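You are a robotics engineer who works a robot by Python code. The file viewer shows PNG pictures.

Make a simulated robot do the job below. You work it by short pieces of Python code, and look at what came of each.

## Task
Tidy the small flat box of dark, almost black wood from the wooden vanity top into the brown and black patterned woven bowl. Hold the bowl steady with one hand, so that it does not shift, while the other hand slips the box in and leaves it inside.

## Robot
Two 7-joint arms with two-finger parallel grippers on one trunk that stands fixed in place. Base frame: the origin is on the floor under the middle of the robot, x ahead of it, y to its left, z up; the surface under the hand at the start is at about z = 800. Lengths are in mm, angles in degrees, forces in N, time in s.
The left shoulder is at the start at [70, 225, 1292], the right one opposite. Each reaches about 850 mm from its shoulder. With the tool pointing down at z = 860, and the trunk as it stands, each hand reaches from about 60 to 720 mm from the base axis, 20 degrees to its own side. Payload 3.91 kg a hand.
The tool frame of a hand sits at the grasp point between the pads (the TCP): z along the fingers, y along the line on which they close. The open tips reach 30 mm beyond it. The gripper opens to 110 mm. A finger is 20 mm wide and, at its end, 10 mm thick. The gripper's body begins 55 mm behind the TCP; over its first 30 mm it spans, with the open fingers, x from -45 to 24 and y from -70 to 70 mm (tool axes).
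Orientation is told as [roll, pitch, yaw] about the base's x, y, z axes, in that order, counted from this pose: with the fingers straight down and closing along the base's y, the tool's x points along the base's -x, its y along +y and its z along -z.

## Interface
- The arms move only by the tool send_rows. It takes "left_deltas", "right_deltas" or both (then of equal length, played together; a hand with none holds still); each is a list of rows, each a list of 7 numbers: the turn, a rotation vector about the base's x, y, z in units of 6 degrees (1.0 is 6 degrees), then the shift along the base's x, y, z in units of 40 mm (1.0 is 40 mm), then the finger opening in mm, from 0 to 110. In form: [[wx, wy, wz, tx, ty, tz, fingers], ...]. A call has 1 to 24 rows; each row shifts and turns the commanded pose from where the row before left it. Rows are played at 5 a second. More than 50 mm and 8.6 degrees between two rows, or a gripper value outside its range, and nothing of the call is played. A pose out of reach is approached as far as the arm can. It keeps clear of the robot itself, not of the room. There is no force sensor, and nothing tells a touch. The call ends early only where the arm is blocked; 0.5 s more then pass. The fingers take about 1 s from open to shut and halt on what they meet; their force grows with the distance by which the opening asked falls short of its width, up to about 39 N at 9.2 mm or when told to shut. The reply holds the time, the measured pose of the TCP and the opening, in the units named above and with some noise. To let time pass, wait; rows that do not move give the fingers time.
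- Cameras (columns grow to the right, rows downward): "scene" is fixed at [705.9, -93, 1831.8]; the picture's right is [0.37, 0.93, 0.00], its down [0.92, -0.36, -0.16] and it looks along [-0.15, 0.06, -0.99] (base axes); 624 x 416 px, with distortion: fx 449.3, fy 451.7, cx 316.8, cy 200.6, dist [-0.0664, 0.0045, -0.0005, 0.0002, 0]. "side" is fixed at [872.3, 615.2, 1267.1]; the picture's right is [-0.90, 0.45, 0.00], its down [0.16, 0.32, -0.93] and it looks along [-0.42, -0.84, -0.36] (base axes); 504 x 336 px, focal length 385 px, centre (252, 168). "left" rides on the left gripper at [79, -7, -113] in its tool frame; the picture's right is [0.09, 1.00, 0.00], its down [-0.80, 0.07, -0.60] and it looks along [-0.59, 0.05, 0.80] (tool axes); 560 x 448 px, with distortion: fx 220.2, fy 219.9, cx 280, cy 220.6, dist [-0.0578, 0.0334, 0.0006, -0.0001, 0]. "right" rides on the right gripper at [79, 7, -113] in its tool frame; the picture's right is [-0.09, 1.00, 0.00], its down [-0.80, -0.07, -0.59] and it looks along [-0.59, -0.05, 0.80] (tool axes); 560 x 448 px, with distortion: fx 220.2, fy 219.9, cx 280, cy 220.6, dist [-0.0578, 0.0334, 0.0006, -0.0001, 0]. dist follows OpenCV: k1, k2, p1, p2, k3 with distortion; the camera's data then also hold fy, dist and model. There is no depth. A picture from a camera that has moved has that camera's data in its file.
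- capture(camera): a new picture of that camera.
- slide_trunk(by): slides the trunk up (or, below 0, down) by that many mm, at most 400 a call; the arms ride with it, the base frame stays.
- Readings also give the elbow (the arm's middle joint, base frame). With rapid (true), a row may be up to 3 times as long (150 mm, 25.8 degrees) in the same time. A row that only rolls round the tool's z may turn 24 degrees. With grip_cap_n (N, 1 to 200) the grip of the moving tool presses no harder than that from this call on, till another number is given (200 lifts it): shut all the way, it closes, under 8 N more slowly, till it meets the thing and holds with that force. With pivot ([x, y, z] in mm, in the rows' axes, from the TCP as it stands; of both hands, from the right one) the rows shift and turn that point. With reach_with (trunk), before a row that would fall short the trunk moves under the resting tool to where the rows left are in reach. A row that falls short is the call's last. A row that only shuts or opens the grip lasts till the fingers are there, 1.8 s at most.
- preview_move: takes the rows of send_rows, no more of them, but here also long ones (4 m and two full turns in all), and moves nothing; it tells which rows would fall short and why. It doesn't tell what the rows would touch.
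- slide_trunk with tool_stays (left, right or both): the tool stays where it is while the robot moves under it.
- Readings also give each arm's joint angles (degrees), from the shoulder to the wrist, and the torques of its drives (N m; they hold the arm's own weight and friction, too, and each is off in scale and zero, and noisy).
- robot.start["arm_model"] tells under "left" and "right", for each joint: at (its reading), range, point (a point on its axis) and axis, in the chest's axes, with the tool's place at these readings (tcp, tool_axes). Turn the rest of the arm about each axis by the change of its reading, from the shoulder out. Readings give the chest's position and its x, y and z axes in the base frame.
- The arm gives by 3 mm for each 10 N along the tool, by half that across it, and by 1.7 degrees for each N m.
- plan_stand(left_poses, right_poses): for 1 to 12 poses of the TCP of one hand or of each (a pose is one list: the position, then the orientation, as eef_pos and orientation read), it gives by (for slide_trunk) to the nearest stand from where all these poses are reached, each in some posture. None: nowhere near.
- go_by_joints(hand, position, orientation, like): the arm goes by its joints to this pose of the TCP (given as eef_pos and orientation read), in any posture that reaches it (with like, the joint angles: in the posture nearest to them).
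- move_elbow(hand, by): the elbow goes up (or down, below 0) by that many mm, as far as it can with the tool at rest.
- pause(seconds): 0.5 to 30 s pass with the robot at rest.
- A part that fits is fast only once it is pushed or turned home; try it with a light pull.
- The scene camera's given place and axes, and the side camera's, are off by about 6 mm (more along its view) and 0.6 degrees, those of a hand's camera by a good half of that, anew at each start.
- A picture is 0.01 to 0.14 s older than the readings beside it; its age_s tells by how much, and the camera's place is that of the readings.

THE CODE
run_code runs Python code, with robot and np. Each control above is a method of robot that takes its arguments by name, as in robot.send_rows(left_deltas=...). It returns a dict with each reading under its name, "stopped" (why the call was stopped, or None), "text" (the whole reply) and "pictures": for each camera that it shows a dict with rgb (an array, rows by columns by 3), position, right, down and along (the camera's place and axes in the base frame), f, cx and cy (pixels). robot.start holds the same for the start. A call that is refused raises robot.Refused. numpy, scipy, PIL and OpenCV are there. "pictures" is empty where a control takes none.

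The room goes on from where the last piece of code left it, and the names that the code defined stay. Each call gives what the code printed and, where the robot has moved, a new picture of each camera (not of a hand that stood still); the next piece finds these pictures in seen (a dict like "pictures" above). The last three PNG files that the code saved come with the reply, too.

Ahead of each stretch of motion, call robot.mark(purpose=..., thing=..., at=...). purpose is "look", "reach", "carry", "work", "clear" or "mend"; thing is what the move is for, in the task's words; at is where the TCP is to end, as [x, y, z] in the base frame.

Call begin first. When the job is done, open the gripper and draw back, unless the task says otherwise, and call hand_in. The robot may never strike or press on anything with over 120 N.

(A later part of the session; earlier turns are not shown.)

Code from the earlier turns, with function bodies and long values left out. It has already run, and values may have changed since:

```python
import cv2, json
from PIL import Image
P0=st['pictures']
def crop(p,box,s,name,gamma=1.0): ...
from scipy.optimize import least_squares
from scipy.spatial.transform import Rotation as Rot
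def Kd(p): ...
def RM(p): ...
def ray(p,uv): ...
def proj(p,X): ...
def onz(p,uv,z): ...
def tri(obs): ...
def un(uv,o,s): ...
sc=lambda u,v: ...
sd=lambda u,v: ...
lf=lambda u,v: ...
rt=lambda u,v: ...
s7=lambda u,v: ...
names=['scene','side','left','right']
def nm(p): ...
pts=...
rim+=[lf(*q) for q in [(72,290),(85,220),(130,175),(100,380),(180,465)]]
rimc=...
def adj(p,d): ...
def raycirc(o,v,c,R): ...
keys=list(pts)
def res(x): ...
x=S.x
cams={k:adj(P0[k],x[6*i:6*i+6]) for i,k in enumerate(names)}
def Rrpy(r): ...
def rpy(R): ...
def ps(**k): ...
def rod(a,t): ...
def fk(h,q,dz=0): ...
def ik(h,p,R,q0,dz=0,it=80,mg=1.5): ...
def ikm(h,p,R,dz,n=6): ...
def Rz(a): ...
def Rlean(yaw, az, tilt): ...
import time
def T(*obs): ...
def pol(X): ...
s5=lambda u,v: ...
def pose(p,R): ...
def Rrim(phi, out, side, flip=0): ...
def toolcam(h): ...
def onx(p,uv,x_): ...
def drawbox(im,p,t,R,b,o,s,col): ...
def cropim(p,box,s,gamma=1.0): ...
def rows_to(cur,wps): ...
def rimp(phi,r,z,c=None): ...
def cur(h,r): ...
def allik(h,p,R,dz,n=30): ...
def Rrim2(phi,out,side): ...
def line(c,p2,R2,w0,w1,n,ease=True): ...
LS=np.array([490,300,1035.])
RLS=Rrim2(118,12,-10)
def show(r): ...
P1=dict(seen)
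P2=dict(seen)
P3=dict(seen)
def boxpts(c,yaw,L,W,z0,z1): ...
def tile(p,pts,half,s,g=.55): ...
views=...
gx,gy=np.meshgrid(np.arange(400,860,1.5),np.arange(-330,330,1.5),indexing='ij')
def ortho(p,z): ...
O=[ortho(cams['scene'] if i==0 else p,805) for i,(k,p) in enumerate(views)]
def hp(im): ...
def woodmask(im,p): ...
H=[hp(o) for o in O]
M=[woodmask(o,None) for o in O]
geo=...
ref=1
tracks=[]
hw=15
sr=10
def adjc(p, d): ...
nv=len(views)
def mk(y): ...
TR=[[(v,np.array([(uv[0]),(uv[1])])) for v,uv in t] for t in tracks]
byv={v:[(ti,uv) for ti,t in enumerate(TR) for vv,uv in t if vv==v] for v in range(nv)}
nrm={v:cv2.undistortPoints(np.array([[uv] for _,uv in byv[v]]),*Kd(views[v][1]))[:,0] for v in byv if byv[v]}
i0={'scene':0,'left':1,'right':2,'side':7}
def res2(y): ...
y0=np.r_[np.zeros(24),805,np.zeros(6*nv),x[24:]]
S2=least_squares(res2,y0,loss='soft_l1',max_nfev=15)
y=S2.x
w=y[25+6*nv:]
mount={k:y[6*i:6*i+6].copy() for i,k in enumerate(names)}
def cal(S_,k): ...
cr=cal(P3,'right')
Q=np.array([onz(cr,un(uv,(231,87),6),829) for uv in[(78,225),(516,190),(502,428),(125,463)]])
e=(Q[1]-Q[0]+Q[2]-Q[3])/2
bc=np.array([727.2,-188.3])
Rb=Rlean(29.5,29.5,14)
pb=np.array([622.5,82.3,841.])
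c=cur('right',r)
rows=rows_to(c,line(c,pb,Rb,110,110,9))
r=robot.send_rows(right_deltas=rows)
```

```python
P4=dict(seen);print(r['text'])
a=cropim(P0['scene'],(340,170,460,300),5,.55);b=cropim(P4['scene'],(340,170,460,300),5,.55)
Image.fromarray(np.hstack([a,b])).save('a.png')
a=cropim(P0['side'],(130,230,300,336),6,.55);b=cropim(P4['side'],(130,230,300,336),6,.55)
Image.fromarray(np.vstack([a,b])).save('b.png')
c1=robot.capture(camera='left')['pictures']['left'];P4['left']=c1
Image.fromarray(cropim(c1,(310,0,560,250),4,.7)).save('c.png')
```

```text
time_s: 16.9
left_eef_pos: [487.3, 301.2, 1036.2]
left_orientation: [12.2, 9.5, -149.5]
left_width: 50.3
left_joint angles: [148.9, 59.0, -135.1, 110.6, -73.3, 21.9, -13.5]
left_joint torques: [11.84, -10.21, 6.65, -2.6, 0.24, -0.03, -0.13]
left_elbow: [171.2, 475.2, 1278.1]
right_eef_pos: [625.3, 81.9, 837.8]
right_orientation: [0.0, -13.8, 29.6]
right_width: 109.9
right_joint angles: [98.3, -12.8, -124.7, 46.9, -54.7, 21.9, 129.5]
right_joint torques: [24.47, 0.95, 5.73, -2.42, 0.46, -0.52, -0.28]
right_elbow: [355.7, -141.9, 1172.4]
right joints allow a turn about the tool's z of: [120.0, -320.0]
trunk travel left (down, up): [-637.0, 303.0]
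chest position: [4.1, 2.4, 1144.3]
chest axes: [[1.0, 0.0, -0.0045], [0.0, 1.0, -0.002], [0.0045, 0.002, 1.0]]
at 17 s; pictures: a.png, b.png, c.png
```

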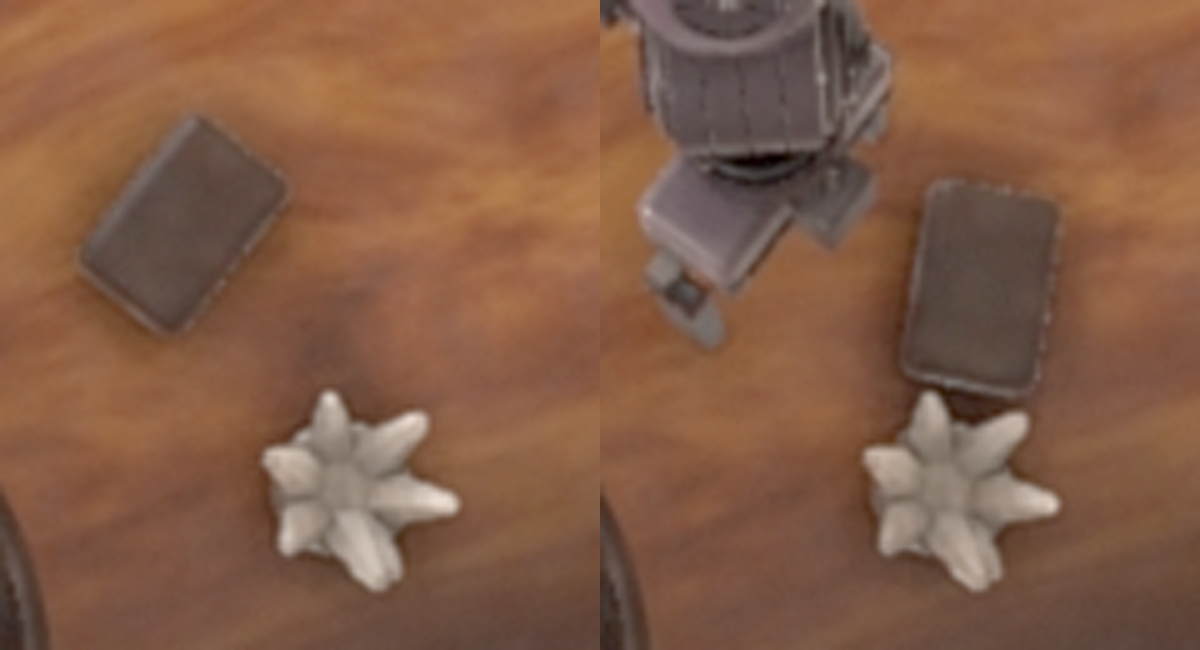

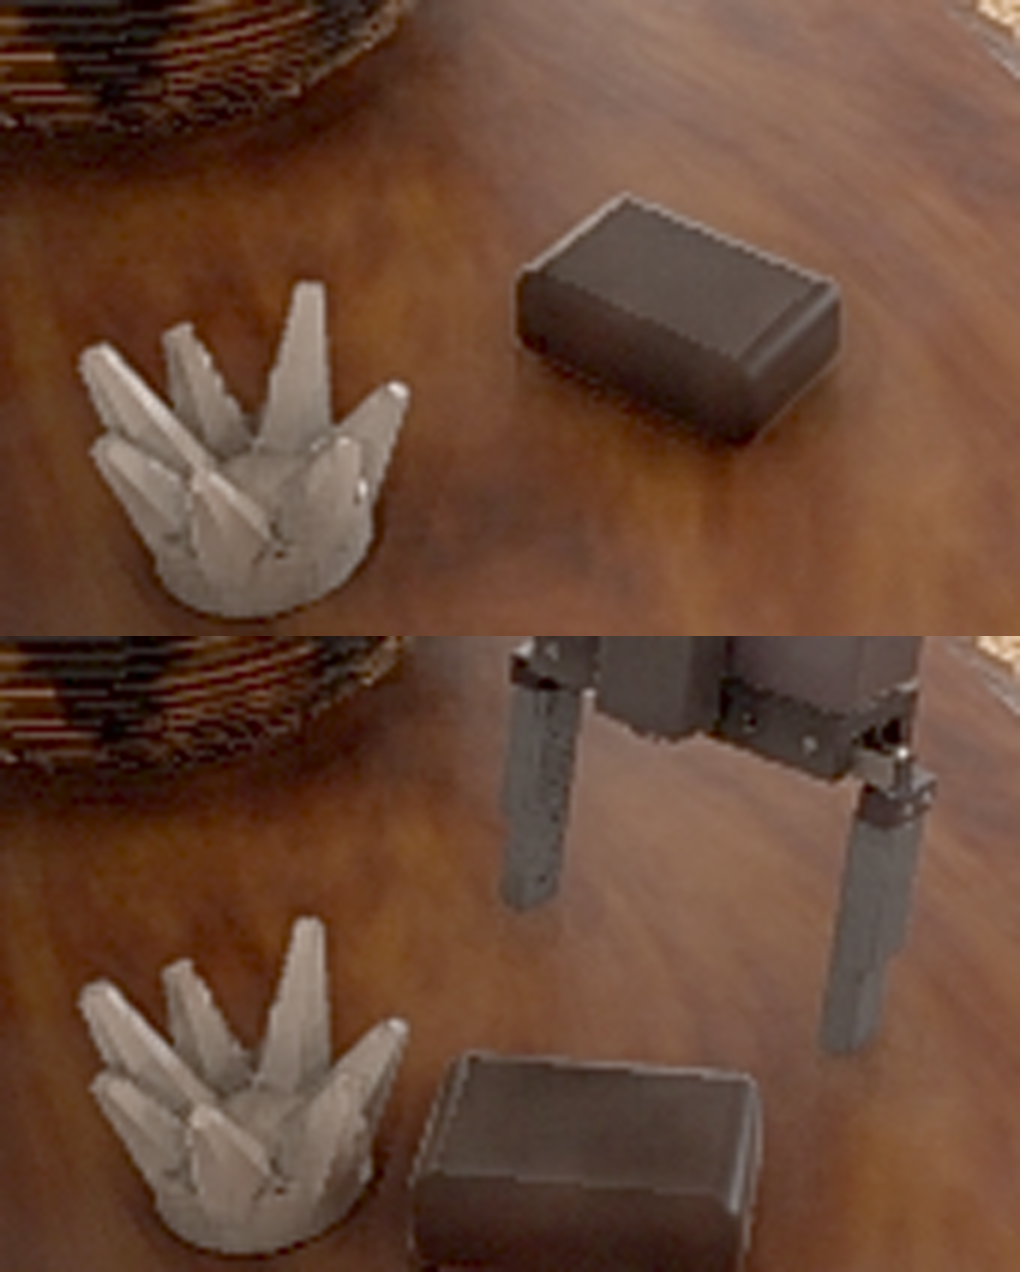

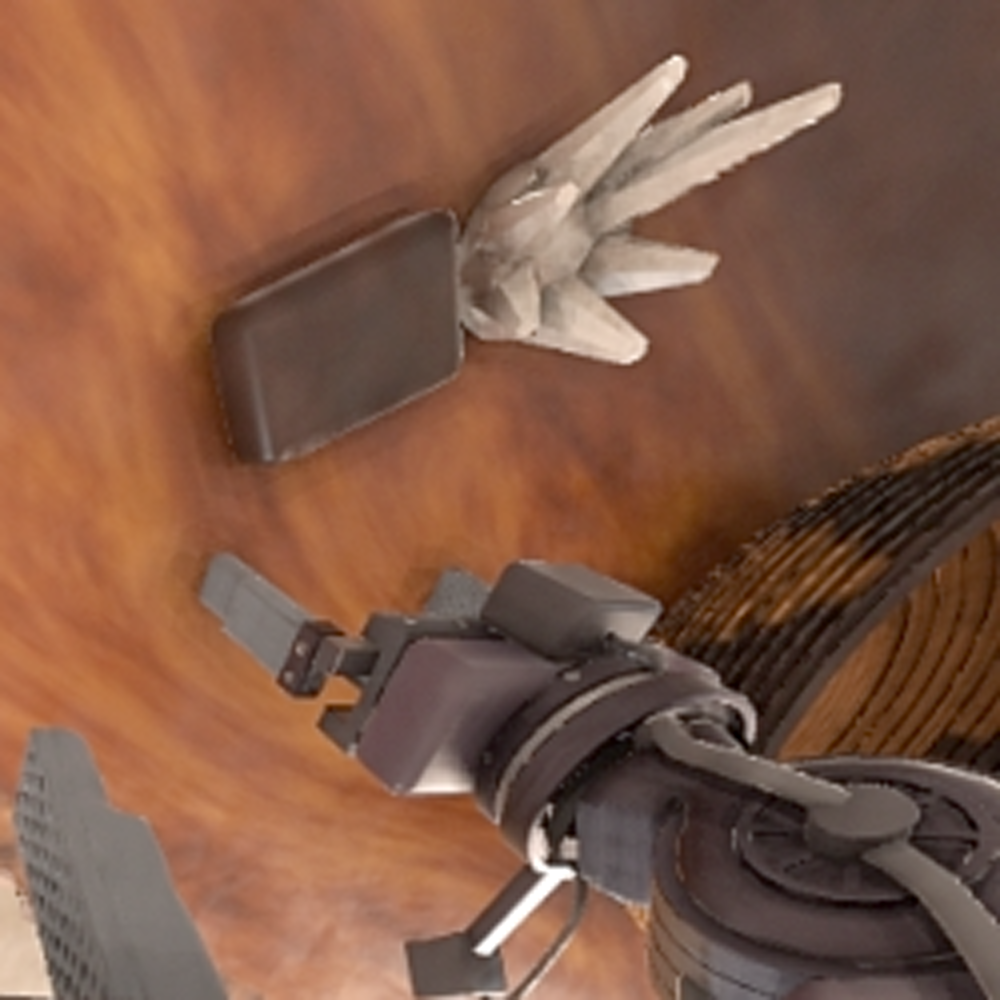

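```python
cs=cal(P4,'scene');cl=cal(P4,'left');cd=cal(P4,'side')
u5=lambda u,v:un((u-600,v),(340,170),5);u6=lambda u,v:un((u,v-636),(130,230),6);u4=lambda u,v:un((u,v),(310,0),4)
for n,o in dict(a=[(cs,u5(930,180)),(cd,u6(760,1075)),(cl,u4(265,465))],b=[(cs,u5(1063,198)),(cd,u6(742,1205)),(cl,u4(232,305))],c=[(cs,u5(1035,398)),(cd,u6(415,1185)),(cl,u4(460,205))],d=[(cs,u5(900,375)),(cd,u6(465,1055)),(cl,u4(465,372))]).items():
    print(n,tri(o),onz(cs,o[0][1],830))
for o in [[(cs,u5(930,395)),(cd,u6(400,1022)),(cl,u4(535,325))],[(cs,u5(1025,415)),(cd,u6(342,1078)),(cl,u4(572,188))],[(cs,u5(1057,505)),(cd,u6(198,1112)),(cl,u4(680,60))],[(cs,u5(868,457)),(cd,u6(308,920)),(cl,u4(645,348))]]: print('spike',tri(o))
# gripper parts in the tool frame (right hand, as it stands)
t,R=cur('right',r)
GB=[[(-20,24),(-55,55),(-100,-53)],[(-10,10),(55,65),(-55,30)],[(-10,10),(-65,-55),(-55,30)],[(-45,-20),(-18,18),(-88,-55)],[(-36,36),(-36,36),(-135,-100)],[(65,100),(-10,24),(-135,-100)]]
im=cropim(P4['side'],(190,100,330,310),5,.45);im2=cropim(P4['left'],(340,90,560,300),5,.6)
for b in GB: drawbox(im,cd,t,R,b,(190,100),5,(0,255,0));drawbox(im2,cl,t,R,b,(340,90),5,(0,255,0))
Image.fromarray(np.hstack([im,im2])).save('a.png')
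```

```text
a (array([637.79, 156.76, 827.74]), [2.8, 1.8, 3.8]) [636.6  153.72 830.  ]
b (array([667.2 , 207.76, 834.75]), [2.5, 2.6, 4.3]) [666.66 206.58 830.  ]
c (array([740.84, 158.77, 833.7 ]), [3.2, 3.7, 0.9]) [743.82 158.17 830.  ]
d (array([710.53, 109.33, 828.11]), [3.0, 4.9, 3.4]) [711.77 106.14 830.  ]
spike (array([725.96, 112.65, 848.41]), [1.9, 1.8, 2.7])
spike (array([749.4 , 144.06, 860.97]), [1.8, 0.7, 1.3])
spike (array([787.48, 141.33, 861.79]), [0.8, 0.9, 0.9])
spike (array([740.12,  75.26, 860.99]), [2.5, 1.7, 3.2])
at 17 s; pictures: a.png
```

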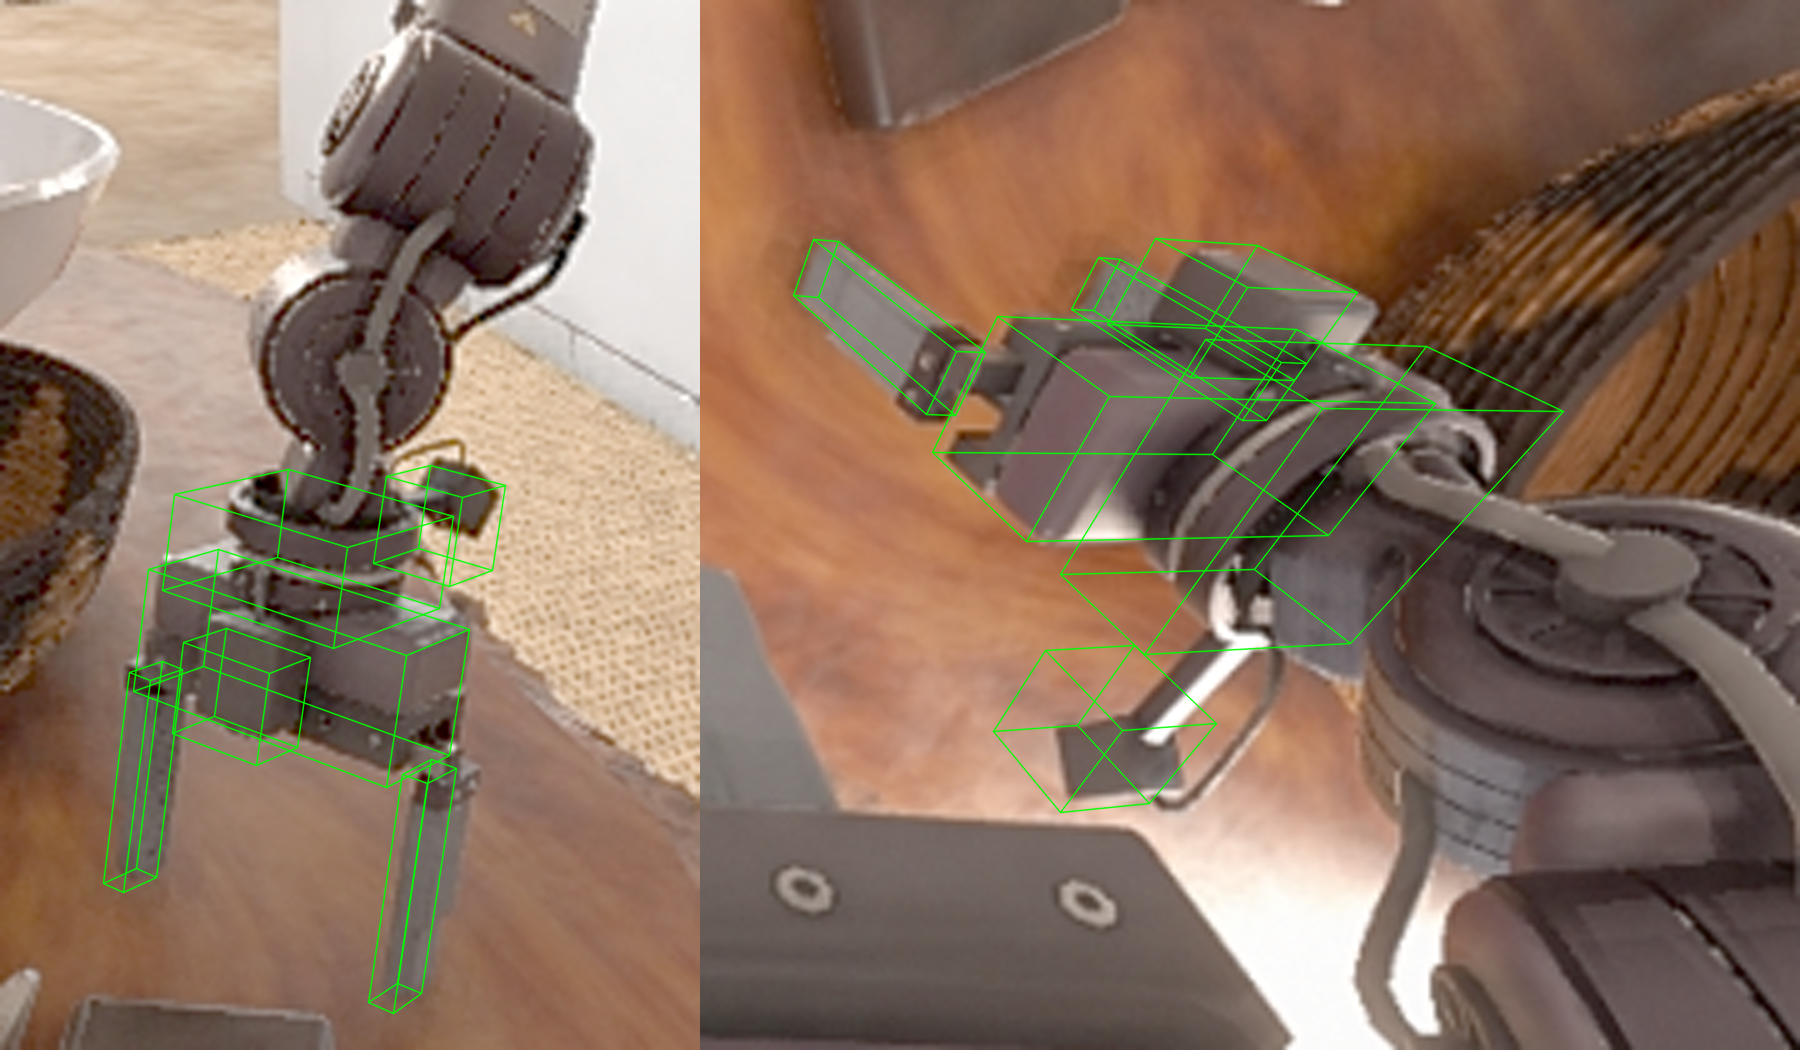

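```python
from scipy.spatial import cKDTree
prof=np.array([(0,812),(80,812),(95,820),(111,841),(126,870),(136.5,903),(138,912),(139.5,915.5),(143,917),(146.5,915.5),(148,912),(145,900),(134,868),(118,837),(100,812)],float)
pf=np.concatenate([np.linspace(a,b,30) for a,b in zip(prof[:-1],prof[1:])]);KT=cKDTree(pf)
def boxcloud(b,n=7): return np.array(np.meshgrid(*[np.linspace(*q,n) for q in b])).reshape(3,-1).T
a_=np.linspace(0,2*np.pi,24,endpoint=False)
BODY=np.concatenate([boxcloud([(-22,24),(-55,55),(-100,-53)]),boxcloud([(-45,-20),(-17,17),(-92,-56)],5),boxcloud([(68,98),(-20,20),(-135,-105)],3)]+[np.c_[35*np.cos(a_),35*np.sin(a_),np.full(24,z)] for z in np.linspace(-160,-100,7)])
from matplotlib.path import Path
poly=Path(np.vstack([prof,[(100,790),(0,790)]]))
def bclear(X):
    q=np.c_[np.hypot(X[:,0]-bc[0],X[:,1]-bc[1]),X[:,2]];d=KT.query(q)[0]
    return np.where(poly.contains_points(q),-d,d).min()
def cyl(c,a,rad,l0,l1):
    u=np.cross(a,[0.3,.2,.9]);u/=np.linalg.norm(u);v=np.cross(a,u)
    return np.concatenate([c+a*l+rad*(np.outer(np.cos(a_),u)+np.outer(np.sin(a_),v)) for l in np.linspace(l0,l1,6)])
out=[]
for dz in(-150,-220,-290):
 for az in(-20,-35,-50):
  for t in(30,36,42,48,54):
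    R=Rlean(az+180,az,t);z=812+3+30*np.cos(np.radians(t))+10*np.sin(np.radians(t))+3
    best=None
    for q0 in([95,-10,-110,30,-55,-10,-15],[55,-20,-20,40,-30,-45,150],[55,-20,20,40,30,-45,-150]):
      q=np.array(q0,float)
      for r0 in range(70,-25,-5):
        p=np.r_[bc+r0*np.array([np.cos(np.radians(148)),np.sin(np.radians(148))]),z]
        q,e=ik('left',p,R,q,dz,it=40,mg=2)
        if e>.6: break
        _,_,ps_,ax=fk('left',q,dz)
        cb=bclear(BODY@R.T+p);cw=bclear(np.concatenate([cyl(ps_[5],ax[5],35,-60,60),cyl(ps_[4],ax[4],42,-45,45)]))
        if best is None or min(cb,cw)>best[0]: best=(round(min(cb,cw),1),round(cb,1),round(cw,1),r0,q.round().tolist())
    print(dz,az,t,best)
```

```text
Traceback (most recent call last):
  File "code21", line 8, in <module>
    from matplotlib.path import Path
ModuleNotFoundError: No module named 'matplotlib'
at 17 s; pictures: none, as the robot has not moved
```

```python
for dz in(-150,-220):
  for yaw in(-32.5,147.5,57.5):
    for az,t in[(32,20),(32,30),(32,40),(57.5,30),(57.5,40),(57.5,50),(-32.5,30),(-32.5,50)]:
        R=Rlean(yaw,az,t);p=np.array([680,155,840.])-R[:,2]*[20,20,0]
        q,e=min([ik('right',p,R,q0,dz,it=60) for q0 in([98,-13,-125,47,-55,22,130-(yaw-29)],[98,-13,-125,47,-55,22,np.clip(130-(yaw-29)-360,-170,170)],[50,-20,-20,40,-30,-60,0])],key=lambda s:s[1])
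        print(dz,yaw,az,t,round(e),q.round())
```

```text
-150 -32.5 32 20 24 [  92.  -22. -126.   30.  -47.   21. -170.]
-150 -32.5 32 30 0 [  84.  -19. -100.   26.  -52.   -3.  169.]
-150 -32.5 32 40 0 [ 40. -22. -25.  56.  -1. -60.  66.]
-150 -32.5 57.5 30 0 [ 59. -22. -11.  30. -33. -62.  89.]
-150 -32.5 57.5 40 0 [ 47. -21.  -6.  45. -30. -60.  81.]
-150 -32.5 57.5 50 0 [  87.    2. -117.   55.  -15.    9. -170.]
-150 -32.5 -32.5 30 46 [ 57. -22. -49.  40.  -8. -81.  88.]
-150 -32.5 -32.5 50 41 [ 60. -22. -71.  38.  -4. -81.  97.]
-150 147.5 32 20 33 [ 73. -22. -29.  13. -47. -58. -66.]
-150 147.5 32 30 0 [ 68. -16. -49.  30. -48. -45. -52.]
-150 147.5 32 40 0 [ 62.  -6. -60.  49. -41. -41. -46.]
-150 147.5 57.5 30 0 [  89.  -18. -123.   26.  -38.   28.    9.]
-150 147.5 57.5 40 0 [ 63.  -9. -42.  36. -51. -31. -55.]
-150 147.5 57.5 50 0 [ 56.  -2. -47.  48. -44. -22. -52.]
-150 147.5 -32.5 30 46 [ 60. -22. -49.  37. -23. -80. -78.]
-150 147.5 -32.5 50 42 [ 62. -22. -72.  38. -12. -81. -75.]
-150 57.5 32 20 32 [ 71. -22. -27.  16. -44. -61.  21.]
-150 57.5 32 30 0 [  92.  -20. -126.   34.  -42.   14.  103.]
-150 57.5 32 40 0 [ 46. -14. -35.  54. -20. -57.   3.]
-150 57.5 57.5 30 0 [ 59. -22. -11.  30. -33. -62.  -1.]
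-150 57.5 57.5 40 0 [  89.   -5. -116.   46.  -28.   15.   99.]
-150 57.5 57.5 50 0 [ 43. -17. -10.  50. -38. -47.  -1.]
-150 57.5 -32.5 30 46 [ 60. -22. -49.  37. -23. -80.  12.]
-150 57.5 -32.5 50 41 [ 63. -22. -72.  37. -18. -80.  20.]
-220 -32.5 32 20 23 [  93.  -22. -101.   23.  -63.    7.  170.]
-220 -32.5 32 30 0 [ 101.  -18. -122.   39.  -47.   16. -167.]
-220 -32.5 32 40 0 [ 44. -22. -24.  62.  -6. -69.  71.]
-220 -32.5 57.5 30 0 [ 65. -22.  -9.  32. -44. -68. 101.]
-220 -32.5 57.5 40 0 [ 86.  -2. -89.  45. -49.   4. 170.]
-220 -32.5 57.5 50 0 [  93.    5. -111.   61.  -23.    8. -170.]
-220 -32.5 -32.5 30 45 [ 60. -22. -46.  46.  -9. -88.  85.]
-220 -32.5 -32.5 50 34 [ 63. -22. -68.  44.   5. -87.  85.]
-220 147.5 32 20 30 [ 105.  -22. -138.   38.  -41.   37.   25.]
-220 147.5 32 30 0 [ 72. -16. -41.  33. -56. -53. -49.]
-220 147.5 32 40 0 [ 101.   -8. -118.   57.  -39.   -0.   16.]
-220 147.5 57.5 30 0 [  97.  -15. -119.   33.  -44.   29.   10.]
-220 147.5 57.5 40 0 [ 66. -10. -34.  40. -59. -39. -50.]
-220 147.5 57.5 50 0 [ 59.  -3. -40.  53. -52. -30. -48.]
-220 147.5 -32.5 30 45 [ 60. -22. -46.  46.  -9. -88. -95.]
-220 147.5 -32.5 50 34 [ 63. -22. -68.  44.   5. -87. -96.]
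-220 57.5 32 20 30 [ 105.  -22. -138.   38.  -41.   37.  115.]
-220 57.5 32 30 0 [ 57. -21. -23.  46. -29. -73.   4.]
-220 57.5 32 40 0 [ 101.   -8. -118.   57.  -39.   -0.  106.]
-220 57.5 57.5 30 0 [  97.  -15. -119.   33.  -44.   29.  100.]
-220 57.5 57.5 40 0 [ 53. -22.  -5.  49. -41. -66.   4.]
-220 57.5 57.5 50 0 [  93.    5. -110.   61.  -23.    8.   99.]
-220 57.5 -32.5 30 45 [ 62. -22. -45.  43. -22. -87.   7.]
-220 57.5 -32.5 50 34 [ 63. -22. -68.  44.   5. -87.  -5.]
at 17 s; pictures: none, as the robot has not moved
```

```python
polyc=np.vstack([prof,[(100,790),(0,790)]]).astype(np.float32)
def bclear(X):
    q=np.c_[np.hypot(X[:,0]-bc[0],X[:,1]-bc[1]),X[:,2]];d=KT.query(q)[0]
    ins=(q[:,1]<912)&(q[:,0]>np.interp(q[:,1],prof[1:7,1],prof[1:7,0]))&(q[:,0]<np.interp(q[:,1],prof[:9:-1,1],prof[:9:-1,0]))
    return np.where(ins,-d,d).min()
def cyl(c,a,rad,l0,l1):
    u=np.cross(a,[0.3,.2,.9]);u/=np.linalg.norm(u);v=np.cross(a,u)
    return np.concatenate([c+a*l+rad*(np.outer(np.cos(a_),u)+np.outer(np.sin(a_),v)) for l in np.linspace(l0,l1,6)])
for dz in(-150,-230):
 for az in(-20,-35,-50):
  for t in(30,36,42,48):
    R=Rlean(az+180,az,t);z=812+3+30*np.cos(np.radians(t))+10*np.sin(np.radians(t))+3
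    best=None
    for q0 in([95,-10,-110,30,-55,-10,-65],[55,-20,-20,40,-30,-45,-150],[55,-20,20,40,30,-45,150]):
      q=np.array(q0,float)
      for r0 in range(80,-25,-5):
        p=np.r_[bc+r0*np.array([np.cos(np.radians(148)),np.sin(np.radians(148))]),z]
        q,e=ik('left',p,R,q,dz,it=40,mg=2)
        if e>.6: break
        _,_,ps_,ax=fk('left',q,dz)
        cb=bclear(BODY@R.T+p);cw=bclear(np.concatenate([cyl(ps_[5],ax[5],35,-60,60),cyl(ps_[4],ax[4],42,-45,45)]))
        if best is None or min(cb,cw)>best[0]: best=(round(float(min(cb,cw)),1),round(float(cb),1),round(float(cw),1),r0,q.round().tolist())
    print(dz,az,t,best)
```

```text
-150 -20 30 (-4.3, -4.3, 61.6, 75, [52.0, -19.0, -34.0, 47.0, -19.0, -69.0, -141.0])
-150 -20 36 (6.9, 6.9, 35.9, 35, [66.0, -21.0, -47.0, 27.0, -28.0, -50.0, -123.0])
-150 -20 42 (8.3, 8.3, 21.5, 20, [65.0, -21.0, -51.0, 27.0, -20.0, -45.0, -125.0])
-150 -20 48 (1.1, 1.1, 10.6, 10, [60.0, -21.0, -50.0, 30.0, -9.0, -42.0, -134.0])
-150 -35 30 (0.7, 0.7, 53.6, 50, [64.0, -21.0, -30.0, 28.0, -32.0, -56.0, -146.0])
-150 -35 36 (7.1, 7.1, 41.9, 35, [60.0, -21.0, -30.0, 31.0, -24.0, -52.0, -153.0])
-150 -35 42 (12.4, 12.4, 22.3, 15, [65.0, -21.0, -39.0, 23.0, -25.0, -38.0, -145.0])
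-150 -35 48 (3.9, 3.9, 5.9, 5, [79.0, -21.0, -103.0, 19.0, -30.0, -2.0, -82.0])
-150 -50 30 (-4.3, -4.3, 63.5, 80, [89.0, -12.0, -109.0, 39.0, -47.0, 11.0, -81.0])
-150 -50 36 (2.4, 2.4, 38.8, 40, [85.0, -21.0, -115.0, 20.0, -39.0, 20.0, -83.0])
-150 -50 42 (8.7, 8.7, 21.1, 20, [84.0, -21.0, -126.0, 20.0, -25.0, 23.0, -71.0])
-150 -50 48 (1.4, 1.4, 7.5, 10, [81.0, -19.0, -115.0, 19.0, -23.0, 17.0, -82.0])
-230 -20 30 (-4.3, -4.3, 60.9, 75, [57.0, -21.0, -28.0, 51.0, -26.0, -79.0, -138.0])
-230 -20 36 (6.9, 6.9, 36.1, 35, [66.0, -21.0, -35.0, 37.0, -28.0, -64.0, -129.0])
-230 -20 42 (12.7, 12.7, 17.6, 15, [78.0, -21.0, -59.0, 25.0, -40.0, -41.0, -102.0])
-230 -20 48 (6.1, 6.3, 6.1, 0, [80.0, -21.0, -71.0, 24.0, -36.0, -33.0, -94.0])
-230 -35 30 (0.7, 0.7, 52.5, 50, [71.0, -21.0, -26.0, 30.0, -44.0, -62.0, -136.0])
-230 -35 36 (11.9, 11.9, 37.6, 30, [67.0, -21.0, -27.0, 33.0, -34.0, -58.0, -144.0])
-230 -35 42 (15.6, 15.6, 20.4, 10, [68.0, -21.0, -31.0, 30.0, -29.0, -50.0, -146.0])
-230 -35 48 (6.3, 6.3, 7.9, 0, [63.0, -21.0, -31.0, 35.0, -21.0, -46.0, -152.0])
-230 -50 30 (0.6, 0.6, 48.3, 50, [99.0, -21.0, -127.0, 28.0, -41.0, 33.0, -67.0])
-230 -50 36 (11.9, 11.9, 31.6, 30, [95.0, -21.0, -121.0, 23.0, -39.0, 28.0, -73.0])
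-230 -50 42 (13.5, 15.9, 13.5, 10, [93.0, -21.0, -123.0, 22.0, -31.0, 27.0, -70.0])
-230 -50 48 (6.3, 6.3, 12.4, 0, [71.0, -21.0, -21.0, 20.0, -34.0, -37.0, -163.0])
at 17 s; pictures: none, as the robot has not moved
```

```python
bx=np.array([689.,157.]);baz=-32.5
def dirv(a): return np.array([np.cos(np.radians(a)),np.sin(np.radians(a)),0])
def tipdrop(t): return 30*np.cos(np.radians(t))+10*np.sin(np.radians(t))
def plan(D,az,t,r0,ph_=146):
    Rg=Rlean(baz+180,baz,t);Rp=Rlean(az+180,az,t)
    pg=np.r_[bx,804+5.5+tipdrop(t)]-13*dirv(baz)
    pp=rimp(ph_,r0,812+2+5.5+tipdrop(t))
    W=[(pg-Rg[:,2]*70+[0,0,25],Rg,85),(pg,Rg,85),(pg-Rg[:,2]*70+[0,0,15],Rg,50),([625,40,975],Rlean((az+baz)/2+180,(az+baz)/2,t),50),(rimp(ph_,95,975),Rp,50),(rimp(ph_,r0+22,900),Rp,50),(pp,Rp,50),(rimp(ph_,r0+22,900),Rp,70),(rimp(ph_,110,990),Rp,70)]
    return [(np.array(p,float)+[0,0,D],R,w_) for p,R,w_ in W],pp,Rp
cL=(LS.copy(),RLS)
for D in(80,130,180):
  for az in(-32,-45):
    for t in(38,42):
        res_=None
        for r0 in(35,25,15,5,-5):
            W,pp,Rp=plan(D,az,t,r0)
            txt=robot.preview_move(left_deltas=rows_to(cL,W))['text']
            if 'every row' not in txt: break
            res_=(r0,round(float(bclear(BODY@Rp.T+pp)),1))
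        print(D,az,t,res_,txt[:150])
```

```text
80 -32 38 None left hand would fall short: row 4, 5, 6, 7, 8, 9 (row 4: the arm would meet the other arm; short by 98.0 mm and 0.0 degrees; another posture of the ar
80 -32 42 None left hand would fall short: row 4, 5, 6, 7, 8, 9 (row 4: the arm would meet the other arm; short by 101.0 mm and 0.0 degrees; another posture of the a
80 -45 38 None left hand would fall short: row 4, 5, 6, 7, 8, 9 (row 4: the arm would meet the other arm; short by 98.0 mm and 4.0 degrees; another posture of the ar
80 -45 42 None left hand would fall short: row 4, 5, 6, 7, 8, 9 (row 4: the arm would meet the other arm; short by 100.0 mm and 4.0 degrees; another posture of the a
130 -32 38 None left hand would fall short: row 4, 5, 6, 7, 8, 9 (row 4: the arm would meet the other arm; short by 85.0 mm and 0.0 degrees; another posture of the ar
130 -32 42 None left hand would fall short: row 4, 5, 6, 7, 8, 9 (row 4: the arm would meet the other arm; short by 87.0 mm and 0.0 degrees; another posture of the ar
130 -45 38 None left hand would fall short: row 4, 5, 6, 7, 8, 9 (row 4: the arm would meet the other arm; short by 81.0 mm and 4.0 degrees; another posture of the ar
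130 -45 42 None left hand would fall short: row 4, 5, 6, 7, 8, 9 (row 4: the arm would meet the other arm; short by 82.0 mm and 4.0 degrees; another posture of the ar
180 -32 38 None left hand would fall short: row 7 (row 7: the arm would meet the robot's body; short by 7.0 mm and 0.0 degrees; another posture of the arm reaches the
180 -32 42 (25, 6.3) left hand would fall short: row 7 (row 7: the arm would meet the robot's body; short by 23.0 mm and 0.0 degrees; another posture of the arm reaches th
180 -45 38 (35, 4.8) left hand would fall short: row 7 (row 7: the arm would meet the robot's body; short by 7.0 mm and 0.0 degrees; another posture of the arm reaches the
180 -45 42 (15, 13.3) left hand would fall short: row 7 (row 7: the arm would meet the robot's body; short by 26.0 mm and 0.0 degrees; another posture of the arm reaches th
at 17 s; pictures: scene, side
```

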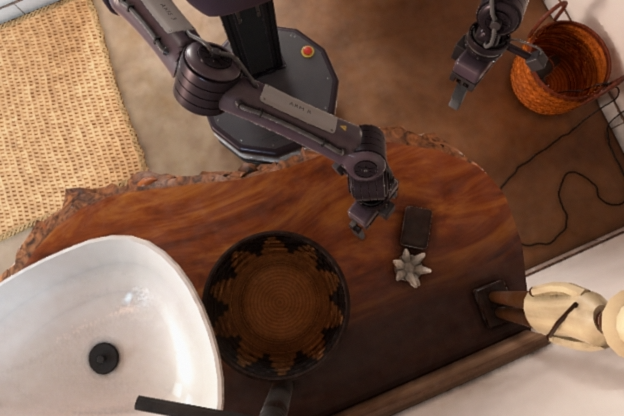

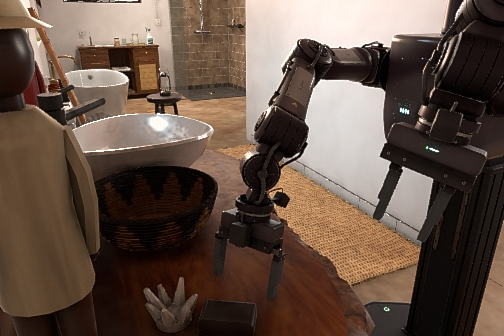

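```python
cR=(np.array([624.3,82.3,838.5]),Rb)
def rplan(D,phi=203):
    RR=Rrim(phi,18,0);pr=rimp(phi,146,922)
    W=[([585,40,990],Rlean(50,25,15),60),(pr-RR[:,2]*70,RR,44),(pr,RR,44)]+[(pr,RR,5)]*7
    return [(np.array(p,float)+[0,0,D],R,w_) for p,R,w_ in W]
print(rpy(Rrim(203,18,0)),Rrim(203,18,0)[:,0])
for D in(40,80,130,180):
  for az in(-32,-45,-55):
    for t in(38,42,45):
        res_=None
        for r0 in(35,25,20,15,10,5,0):
            W,pp,Rp=plan(D,az,t,r0)
            txt=robot.preview_move(left_deltas=rows_to(cL,[(LS+[0,0,0],RLS,80)]+W),right_deltas=rows_to(cR,rplan(D)))['text']
            if 'every row' not in txt: break
            res_=(r0,round(float(bclear(BODY@Rp.T+pp)),1))
        print(D,az,t,res_,txt[:130])
```

```text
[-18.   0. 113.] [ 0.39 -0.92  0.  ]
40 -32 38 (35, 5.0) left hand would fall short: row 8 (row 8: the arm would meet the robot's body; short by 14.0 mm and 0.0 degrees; another posture o
40 -32 42 (20, 9.0) left hand would fall short: row 8 (row 8: the arm would meet the robot's body; short by 8.0 mm and 0.0 degrees; another posture of
40 -32 45 (10, 8.7) left hand would fall short: row 8 (row 8: the arm would meet the robot's body; short by 11.0 mm and 0.0 degrees; the last pose is 
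40 -45 38 (25, 14.3) left hand would fall short: row 8 (row 8: the arm would meet the robot's body; short by 11.0 mm and 0.0 degrees; another posture o
40 -45 42 (15, 13.3) left hand would fall short: row 8 (row 8: the arm would meet the robot's body; short by 7.0 mm and 0.0 degrees; another posture of
40 -45 45 (5, 12.7) left hand would fall short: row 8 (row 8: the arm would meet the robot's body; short by 12.0 mm and 0.0 degrees; the last pose is 
40 -55 38 (25, 14.6) left hand would fall short: row 8 (row 8: the arm would meet the robot's body; short by 15.0 mm and 0.0 degrees; another posture o
40 -55 42 (15, 13.8) left hand would fall short: row 8 (row 8: the arm would meet the robot's body; short by 13.0 mm and 0.0 degrees; another posture o
40 -55 45 (10, 9.1) left hand would fall short: row 8 (row 8: the arm would meet the robot's body; short by 10.0 mm and 0.0 degrees; another posture o
80 -32 38 (35, 5.0) left hand would fall short: row 8 (row 8: the arm would meet the robot's body; short by 12.0 mm and 0.0 degrees; another posture o
80 -32 42 (15, 13.1) left hand would fall short: row 8 (row 8: the arm would meet the robot's body; short by 14.0 mm and 0.0 degrees; another posture o
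80 -32 45 (5, 12.6) left hand would fall short: row 8 (row 8: the arm would meet the robot's body; short by 18.0 mm and 0.0 degrees; another posture o
80 -45 38 (25, 14.3) left hand would fall short: row 8 (row 8: the arm would meet the robot's body; short by 6.0 mm and 0.0 degrees; another posture of
80 -45 42 (10, 16.9) left hand would fall short: row 8 (row 8: the arm would meet the robot's body; short by 13.0 mm and 0.0 degrees; another posture o
80 -45 45 (5, 12.7) left hand would fall short: row 8 (row 8: the arm would meet the robot's body; short by 4.0 mm and 0.0 degrees; another posture of
80 -55 38 (25, 14.6) left hand would fall short: row 8 (row 8: the arm would meet the robot's body; short by 8.0 mm and 0.0 degrees; another posture of
80 -55 42 (15, 13.8) left hand would fall short: row 8 (row 8: the arm would meet the robot's body; short by 5.0 mm and 0.0 degrees; another posture of
80 -55 45 (5, 12.9) left hand would fall short: row 8 (row 8: the arm would meet the robot's body; short by 10.0 mm and 0.0 degrees; another posture o
130 -32 38 (35, 5.0) left hand would fall short: row 8 (row 8: the arm would meet the robot's body; short by 17.0 mm and 0.0 degrees; another posture o
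130 -32 42 (20, 9.0) left hand would fall short: row 8 (row 8: the arm would meet the robot's body; short by 7.0 mm and 0.0 degrees; another posture of
130 -32 45 (5, 12.6) left hand would fall short: row 8 (row 8: the arm would meet the robot's body; short by 22.0 mm and 0.0 degrees; another posture o
130 -45 38 (25, 14.3) left hand would fall short: row 8 (row 8: the arm would meet the robot's body; short by 8.0 mm and 0.0 degrees; another posture of
130 -45 42 (10, 16.9) left hand would fall short: row 8 (row 8: the arm would meet the robot's body; short by 12.0 mm and 0.0 degrees; another posture o
130 -45 45 (0, 16.1) every row is in reach
130 -55 38 (25, 14.6) left hand would fall short: row 8 (row 8: the arm would meet the robot's body; short by 9.0 mm and 0.0 degrees; another posture of
130 -55 42 (10, 17.1) left hand would fall short: row 8 (row 8: the arm would meet the robot's body; short by 17.0 mm and 0.0 degrees; another posture o
130 -55 45 (0, 16.1) every row is in reach
180 -32 38 None left hand would fall short: row 8 (row 8: the arm would meet the robot's body; short by 7.0 mm and 0.0 degrees; another posture of
180 -32 42 (25, 6.3) left hand would fall short: row 8 (row 8: the arm would meet the robot's body; short by 7.0 mm and 0.0 degrees; another posture of
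180 -32 45 (10, 8.7) left hand would fall short: row 8 (row 8: the arm would meet the robot's body; short by 25.0 mm and 0.0 degrees; another posture o
180 -45 38 (35, 4.8) left hand would fall short: row 8 (row 8: the arm would meet the robot's body; short by 7.0 mm and 0.0 degrees; another posture of
180 -45 42 (15, 13.3) left hand would fall short: row 8 (row 8: the arm would meet the robot's body; short by 7.0 mm and 0.0 degrees; another posture of
180 -45 45 (5, 12.7) left hand would fall short: row 8 (row 8: the arm would meet the robot's body; short by 6.0 mm and 0.0 degrees; another posture of
180 -55 38 (25, 14.6) left hand would fall short: row 8 (row 8: the arm would meet the robot's body; short by 18.0 mm and 0.0 degrees; another posture o
180 -55 42 (10, 17.1) left hand would fall short: row 8 (row 8: the arm would meet the robot's body; short by 27.0 mm and 0.0 degrees; another posture o
180 -55 45 (5, 12.9) left hand would fall short: row 8 (row 8: the arm would meet the robot's body; short by 8.0 mm and 0.0 degrees; another posture of
at 17 s; pictures: scene, side
```

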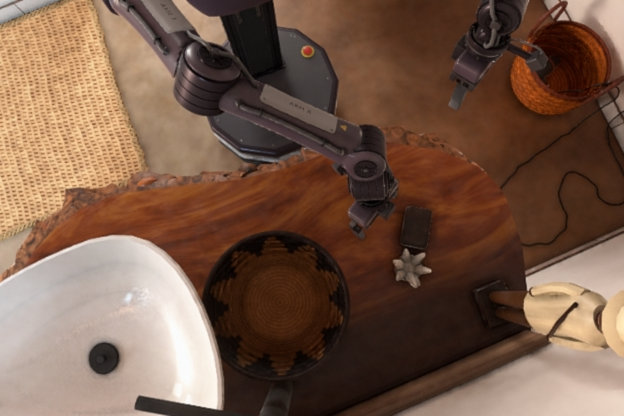

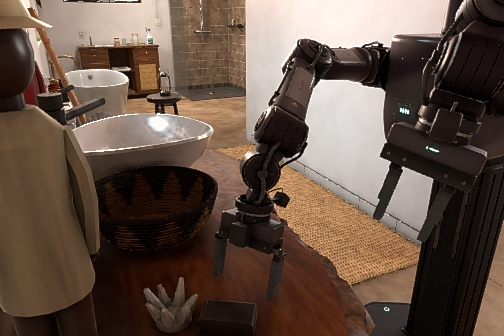

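```python
def plan(D,az,t,r0,ph_=146):
    Rg=Rlean(baz+180,baz,t);Rp=Rlean(az+180,az,t)
    pg=np.r_[bx,804+6+tipdrop(t)]-13*dirv(baz)
    pp=rimp(ph_,r0,812+2+6+tipdrop(t));b=-dirv(az)
    W=[(pg-Rg[:,2]*70+[0,0,25],Rg,85),(pg,Rg,85),(pg-Rg[:,2]*70+[0,0,15],Rg,50),([635,40,975],Rlean((az+baz)/2+180,(az+baz)/2,t),50),(pp+b*70+[0,0,125],Rp,50),(pp+b*20+[0,0,50],Rp,50),(pp,Rp,50)]
    return [(np.array(p,float)+[0,0,D],R,w_) for p,R,w_ in W],pp,Rp
D=100;t0=time.time()
for az in(-40,-50,-60):
  for t in(38,41):
    for ph_ in(100,125,150,175):
        lo,hi=0,56
        for k in range(4):
            m=(lo+hi)/2;W,pp,Rp=plan(D,az,t,m,ph_)
            txt=robot.preview_move(left_deltas=rows_to(cL,[(LS,RLS,80)]+W),right_deltas=rows_to(cR,rplan(D)[:8]))['text']
            if 'every row' in txt: hi=m
            else: lo=m
        W,pp,Rp=plan(D,az,t,hi,ph_);pp=pp+4*dirv(140)
        print(az,t,ph_,hi,pp.round(),round(float(bclear(BODY@Rp.T+pp)),1))
print(time.time()-t0)
```

```text
-40 38 100 31.5 [ 719. -155.  850.] 7.6
-40 38 125 24.5 [ 710. -166.  850.] 11.3
-40 38 150 24.5 [ 703. -173.  850.] 11.2
-40 38 175 31.5 [ 693. -183.  850.] 6.7
-40 41 100 17.5 [ 721. -168.  849.] 13.3
-40 41 125 14.0 [ 716. -174.  849.] 13.5
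-40 41 150 14.0 [ 712. -179.  849.] 13.3
-40 41 175 17.5 [ 707. -184.  849.] 12.7
-50 38 100 28.0 [ 719. -158.  850.] 9.3
-50 38 125 21.0 [ 712. -169.  850.] 14.7
-50 38 150 24.5 [ 703. -173.  850.] 11.4
-50 38 175 28.0 [ 696. -183.  850.] 11.0
-50 41 100 14.0 [ 722. -172.  849.] 14.6
-50 41 125 14.0 [ 716. -174.  849.] 13.3
-50 41 150 14.0 [ 712. -179.  849.] 13.8
-50 41 175 14.0 [ 710. -185.  849.] 16.2
-60 38 100 31.5 [ 719. -155.  850.] 5.4
-60 38 125 24.5 [ 710. -166.  850.] 11.3
-60 38 150 24.5 [ 703. -173.  850.] 12.2
-60 38 175 28.0 [ 696. -183.  850.] 11.8
-60 41 100 21.0 [ 720. -165.  849.] 9.8
-60 41 125 17.5 [ 714. -171.  849.] 11.0
-60 41 150 14.0 [ 712. -179.  849.] 14.6
-60 41 175 17.5 [ 707. -184.  849.] 15.7
38.44645977020264
at 17 s; pictures: scene, side
```

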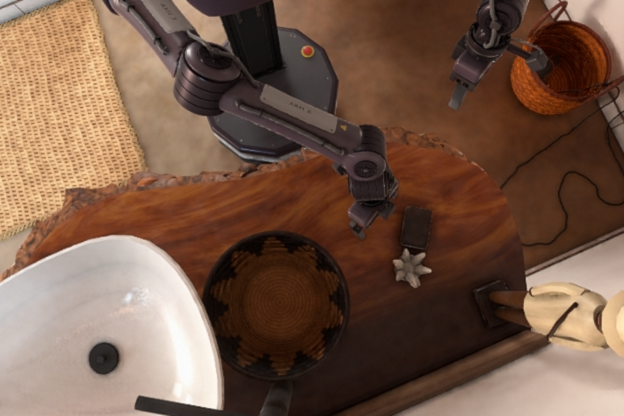

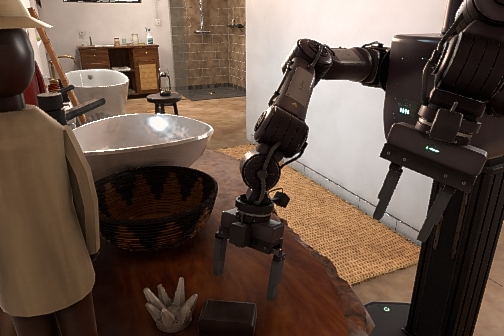

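```python
from scipy.interpolate import PchipInterpolator,CubicSpline
def prof_s(n,ramp=3):
    v=np.minimum(1,np.minimum(np.arange(n)+1,n-np.arange(n))/ramp);return np.cumsum(v)/v.sum()
def path(c,P,R2,w,n,rot=(0,1),ramp=3):
    P=np.array([c[0]]+list(P),float);d=np.r_[0,np.cumsum(np.linalg.norm(np.diff(P,axis=0),axis=1))];f=PchipInterpolator(d/d[-1],P)
    rv=Rot.from_matrix(R2@c[1].T).as_rotvec()
    return [(f(s),Rot.from_rotvec(rv*np.clip((s-rot[0])/(rot[1]-rot[0]),0,1)).as_matrix()@c[1],w) for s in prof_s(n,ramp)]
def mx(rows): a=np.array(rows);return np.linalg.norm(a[:,:3],axis=1).max()*6,np.linalg.norm(a[:,3:6],axis=1).max()*40
TL=40.5;PHI=203
Rg=Rlean(baz+180,baz,TL);pg=np.r_[bx,804+6+tipdrop(TL)]-13*dirv(baz)
RR=Rrim(PHI,18,0);pr=rimp(PHI,146,922)
preL=pg-Rg[:,2]*60+[0,0,20];preR=pr-RR[:,2]*55
cR=(np.array([624.5,82.3,838.4]),Rb);cL=(np.array([488.5,300.5,1035.6]),RLS)
n=17
WR=path(cR,[[606,66,915],[585,-40,1025],preR+[0,0,100]],RR,44,n,rot=(.08,1))
WR=[(p,R,110 if i<3 else 44) for i,(p,R,w_) in enumerate(WR)]
WL=path(cL,[preL+[0,0,100]],Rg,86,n,ramp=4)
rl,rr=rows_to(cL,WL),rows_to(cR,WR);print(mx(rl),mx(rr),preL,preR)
txt=robot.preview_move(left_deltas=rl,right_deltas=rr)['text'];print(txt)
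if 'every row' in txt:
    robot.mark(purpose='mend',thing='small flat box of dark wood',at=[float(v) for v in preL+[0,0,100]])
    r=robot.send_rows(left_deltas=rl,right_deltas=rr);show(r)
    cL=(preL+[0,0,100],Rg);cR=(preR+[0,0,100],RR)
```

```text
(np.float64(4.6533360288867796), np.float64(14.077934075242858)) (np.float64(6.0754120514845855), np.float64(32.78293023285013)) [645.17 184.92 904.93] [ 577.16 -251.99  974.31]
every row is in reach
{'stopped': None, 'time_s': 21.5, 'left_eef_pos': [645.1, 185.1, 1005.7], 'left_orientation': [0.1, 40.2, 147.8], 'left_width': 86.2, 'left_joint angles': [123.7, 46.8, -125.5, 95.1, -38.3, 9.3, -67.9], 'left_elbow': [256.2, 431.3, 1253.6], 'right_eef_pos': [577.2, -251.3, 1073.6], 'right_orientation': [-17.9, 0.2, 112.8], 'right_width': 44.4, 'right_joint angles': [139.7, 41.2, -129.8, 90.8, -67.6, 28.4, 25.0], 'right_elbow': [234.0, -412.1, 1313.1], 'chest position': [5.0, 0.3, 1141.7]}
at 21 s; pictures: scene, right, left, side
```

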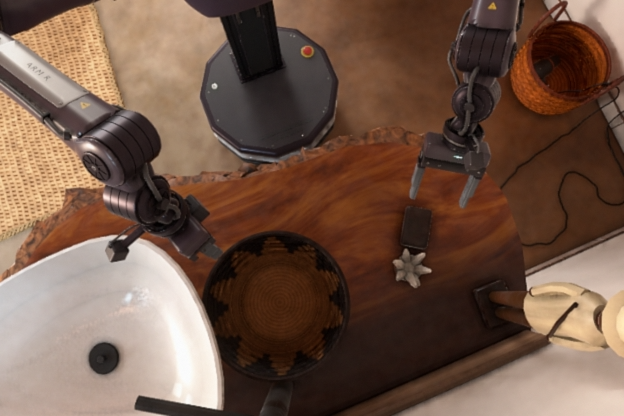

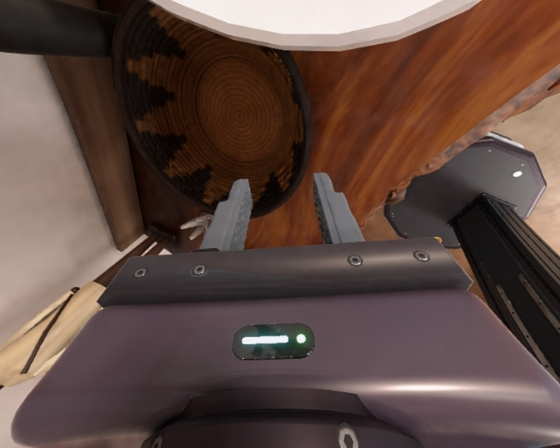

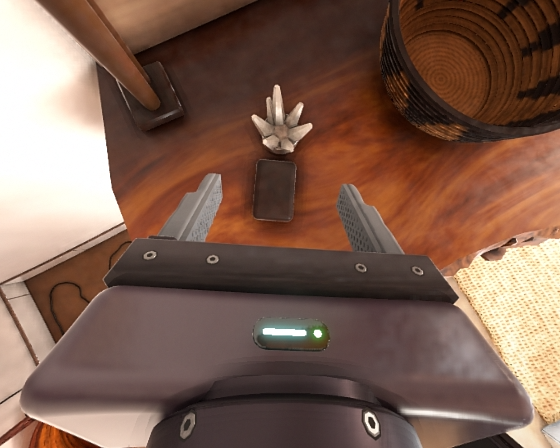

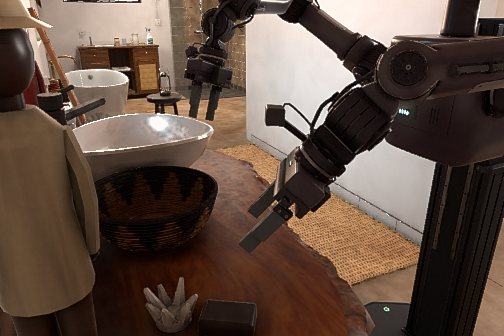

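```python
P5=dict(seen);cr=cal(P5,'right');cs=cal(P0,'scene')
im=cropim(P5['right'],(80,0,500,240),3,.6)
out_=[(120,235),(145,240),(160,248),(175,261),(186,274),(197,290),(205,306),(213,326),(219,348),(222,370),(224,390)]
for z,col in((965,(255,0,0)),(980,(0,255,0)),(995,(0,0,255))):
    Q=np.array([onz(cs,uv,z) for uv in out_])
    for q in (proj(cr,Q)-[80,0]+.5)*3: cv2.circle(im,tuple(map(int,q)),3,col,-1)
C=np.array([rimp(a,143,912) for a in range(0,360,6)])
for q in (proj(cr,C)-[80,0]+.5)*3: cv2.circle(im,tuple(map(int,q)),2,(255,255,0),-1)
Image.fromarray(im).save('a.png')
```

```text
at 21 s; pictures: a.png
```

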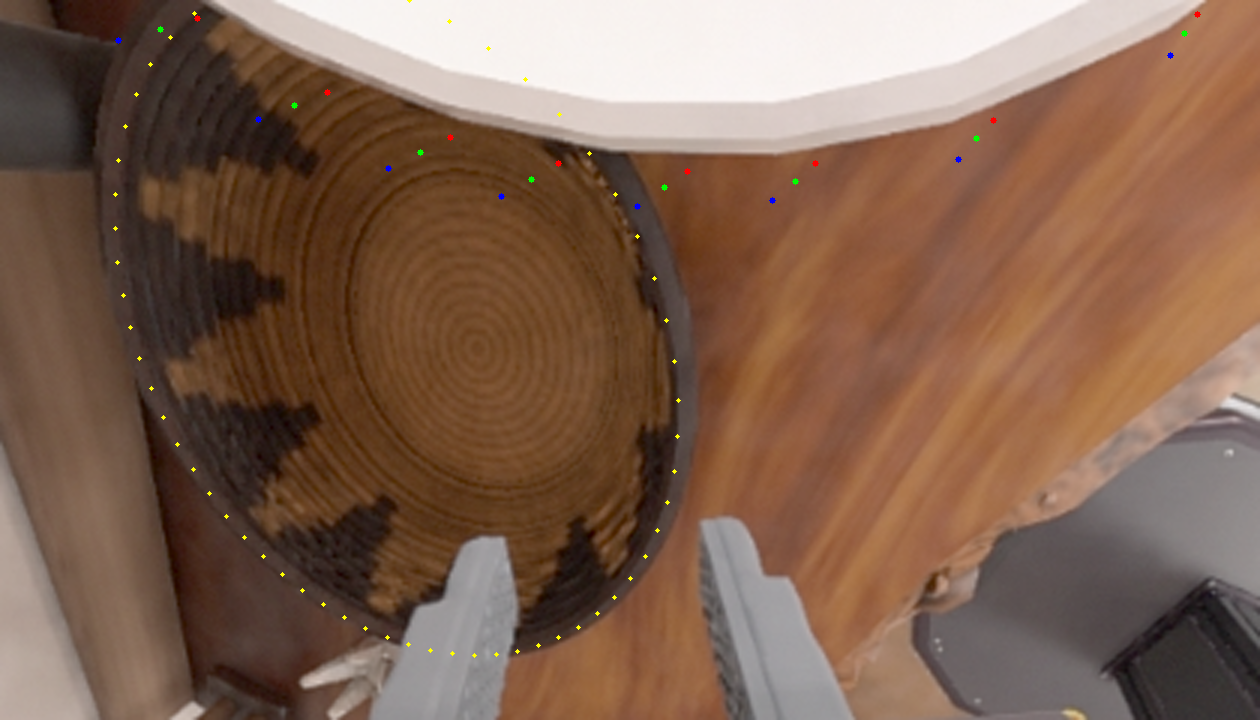

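```python
robot.mark(purpose='reach',thing='small flat box of dark wood',at=[float(v) for v in preL])
r=robot.slide_trunk(by=-100);show(r)
cL=(preL.copy(),Rg);cR=(preR.copy(),RR)
```

```text
{'stopped': None, 'time_s': 23.2, 'left_eef_pos': [645.2, 184.6, 906.2], 'left_orientation': [0.1, 40.2, 147.8], 'left_width': 86.2, 'left_joint angles': [123.5, 46.9, -125.0, 95.1, -38.6, 9.2, -68.0], 'left_elbow': [257.8, 431.4, 1152.6], 'right_eef_pos': [576.1, -251.1, 974.0], 'right_orientation': [-17.9, 0.2, 112.9], 'right_width': 44.4, 'right_joint angles': [139.1, 41.5, -128.6, 90.4, -68.5, 28.0, 24.6], 'right_elbow': [233.0, -410.8, 1212.4], 'chest position': [4.9, 0.3, 1040.7]}
at 23 s; pictures: scene, right, left, side
```

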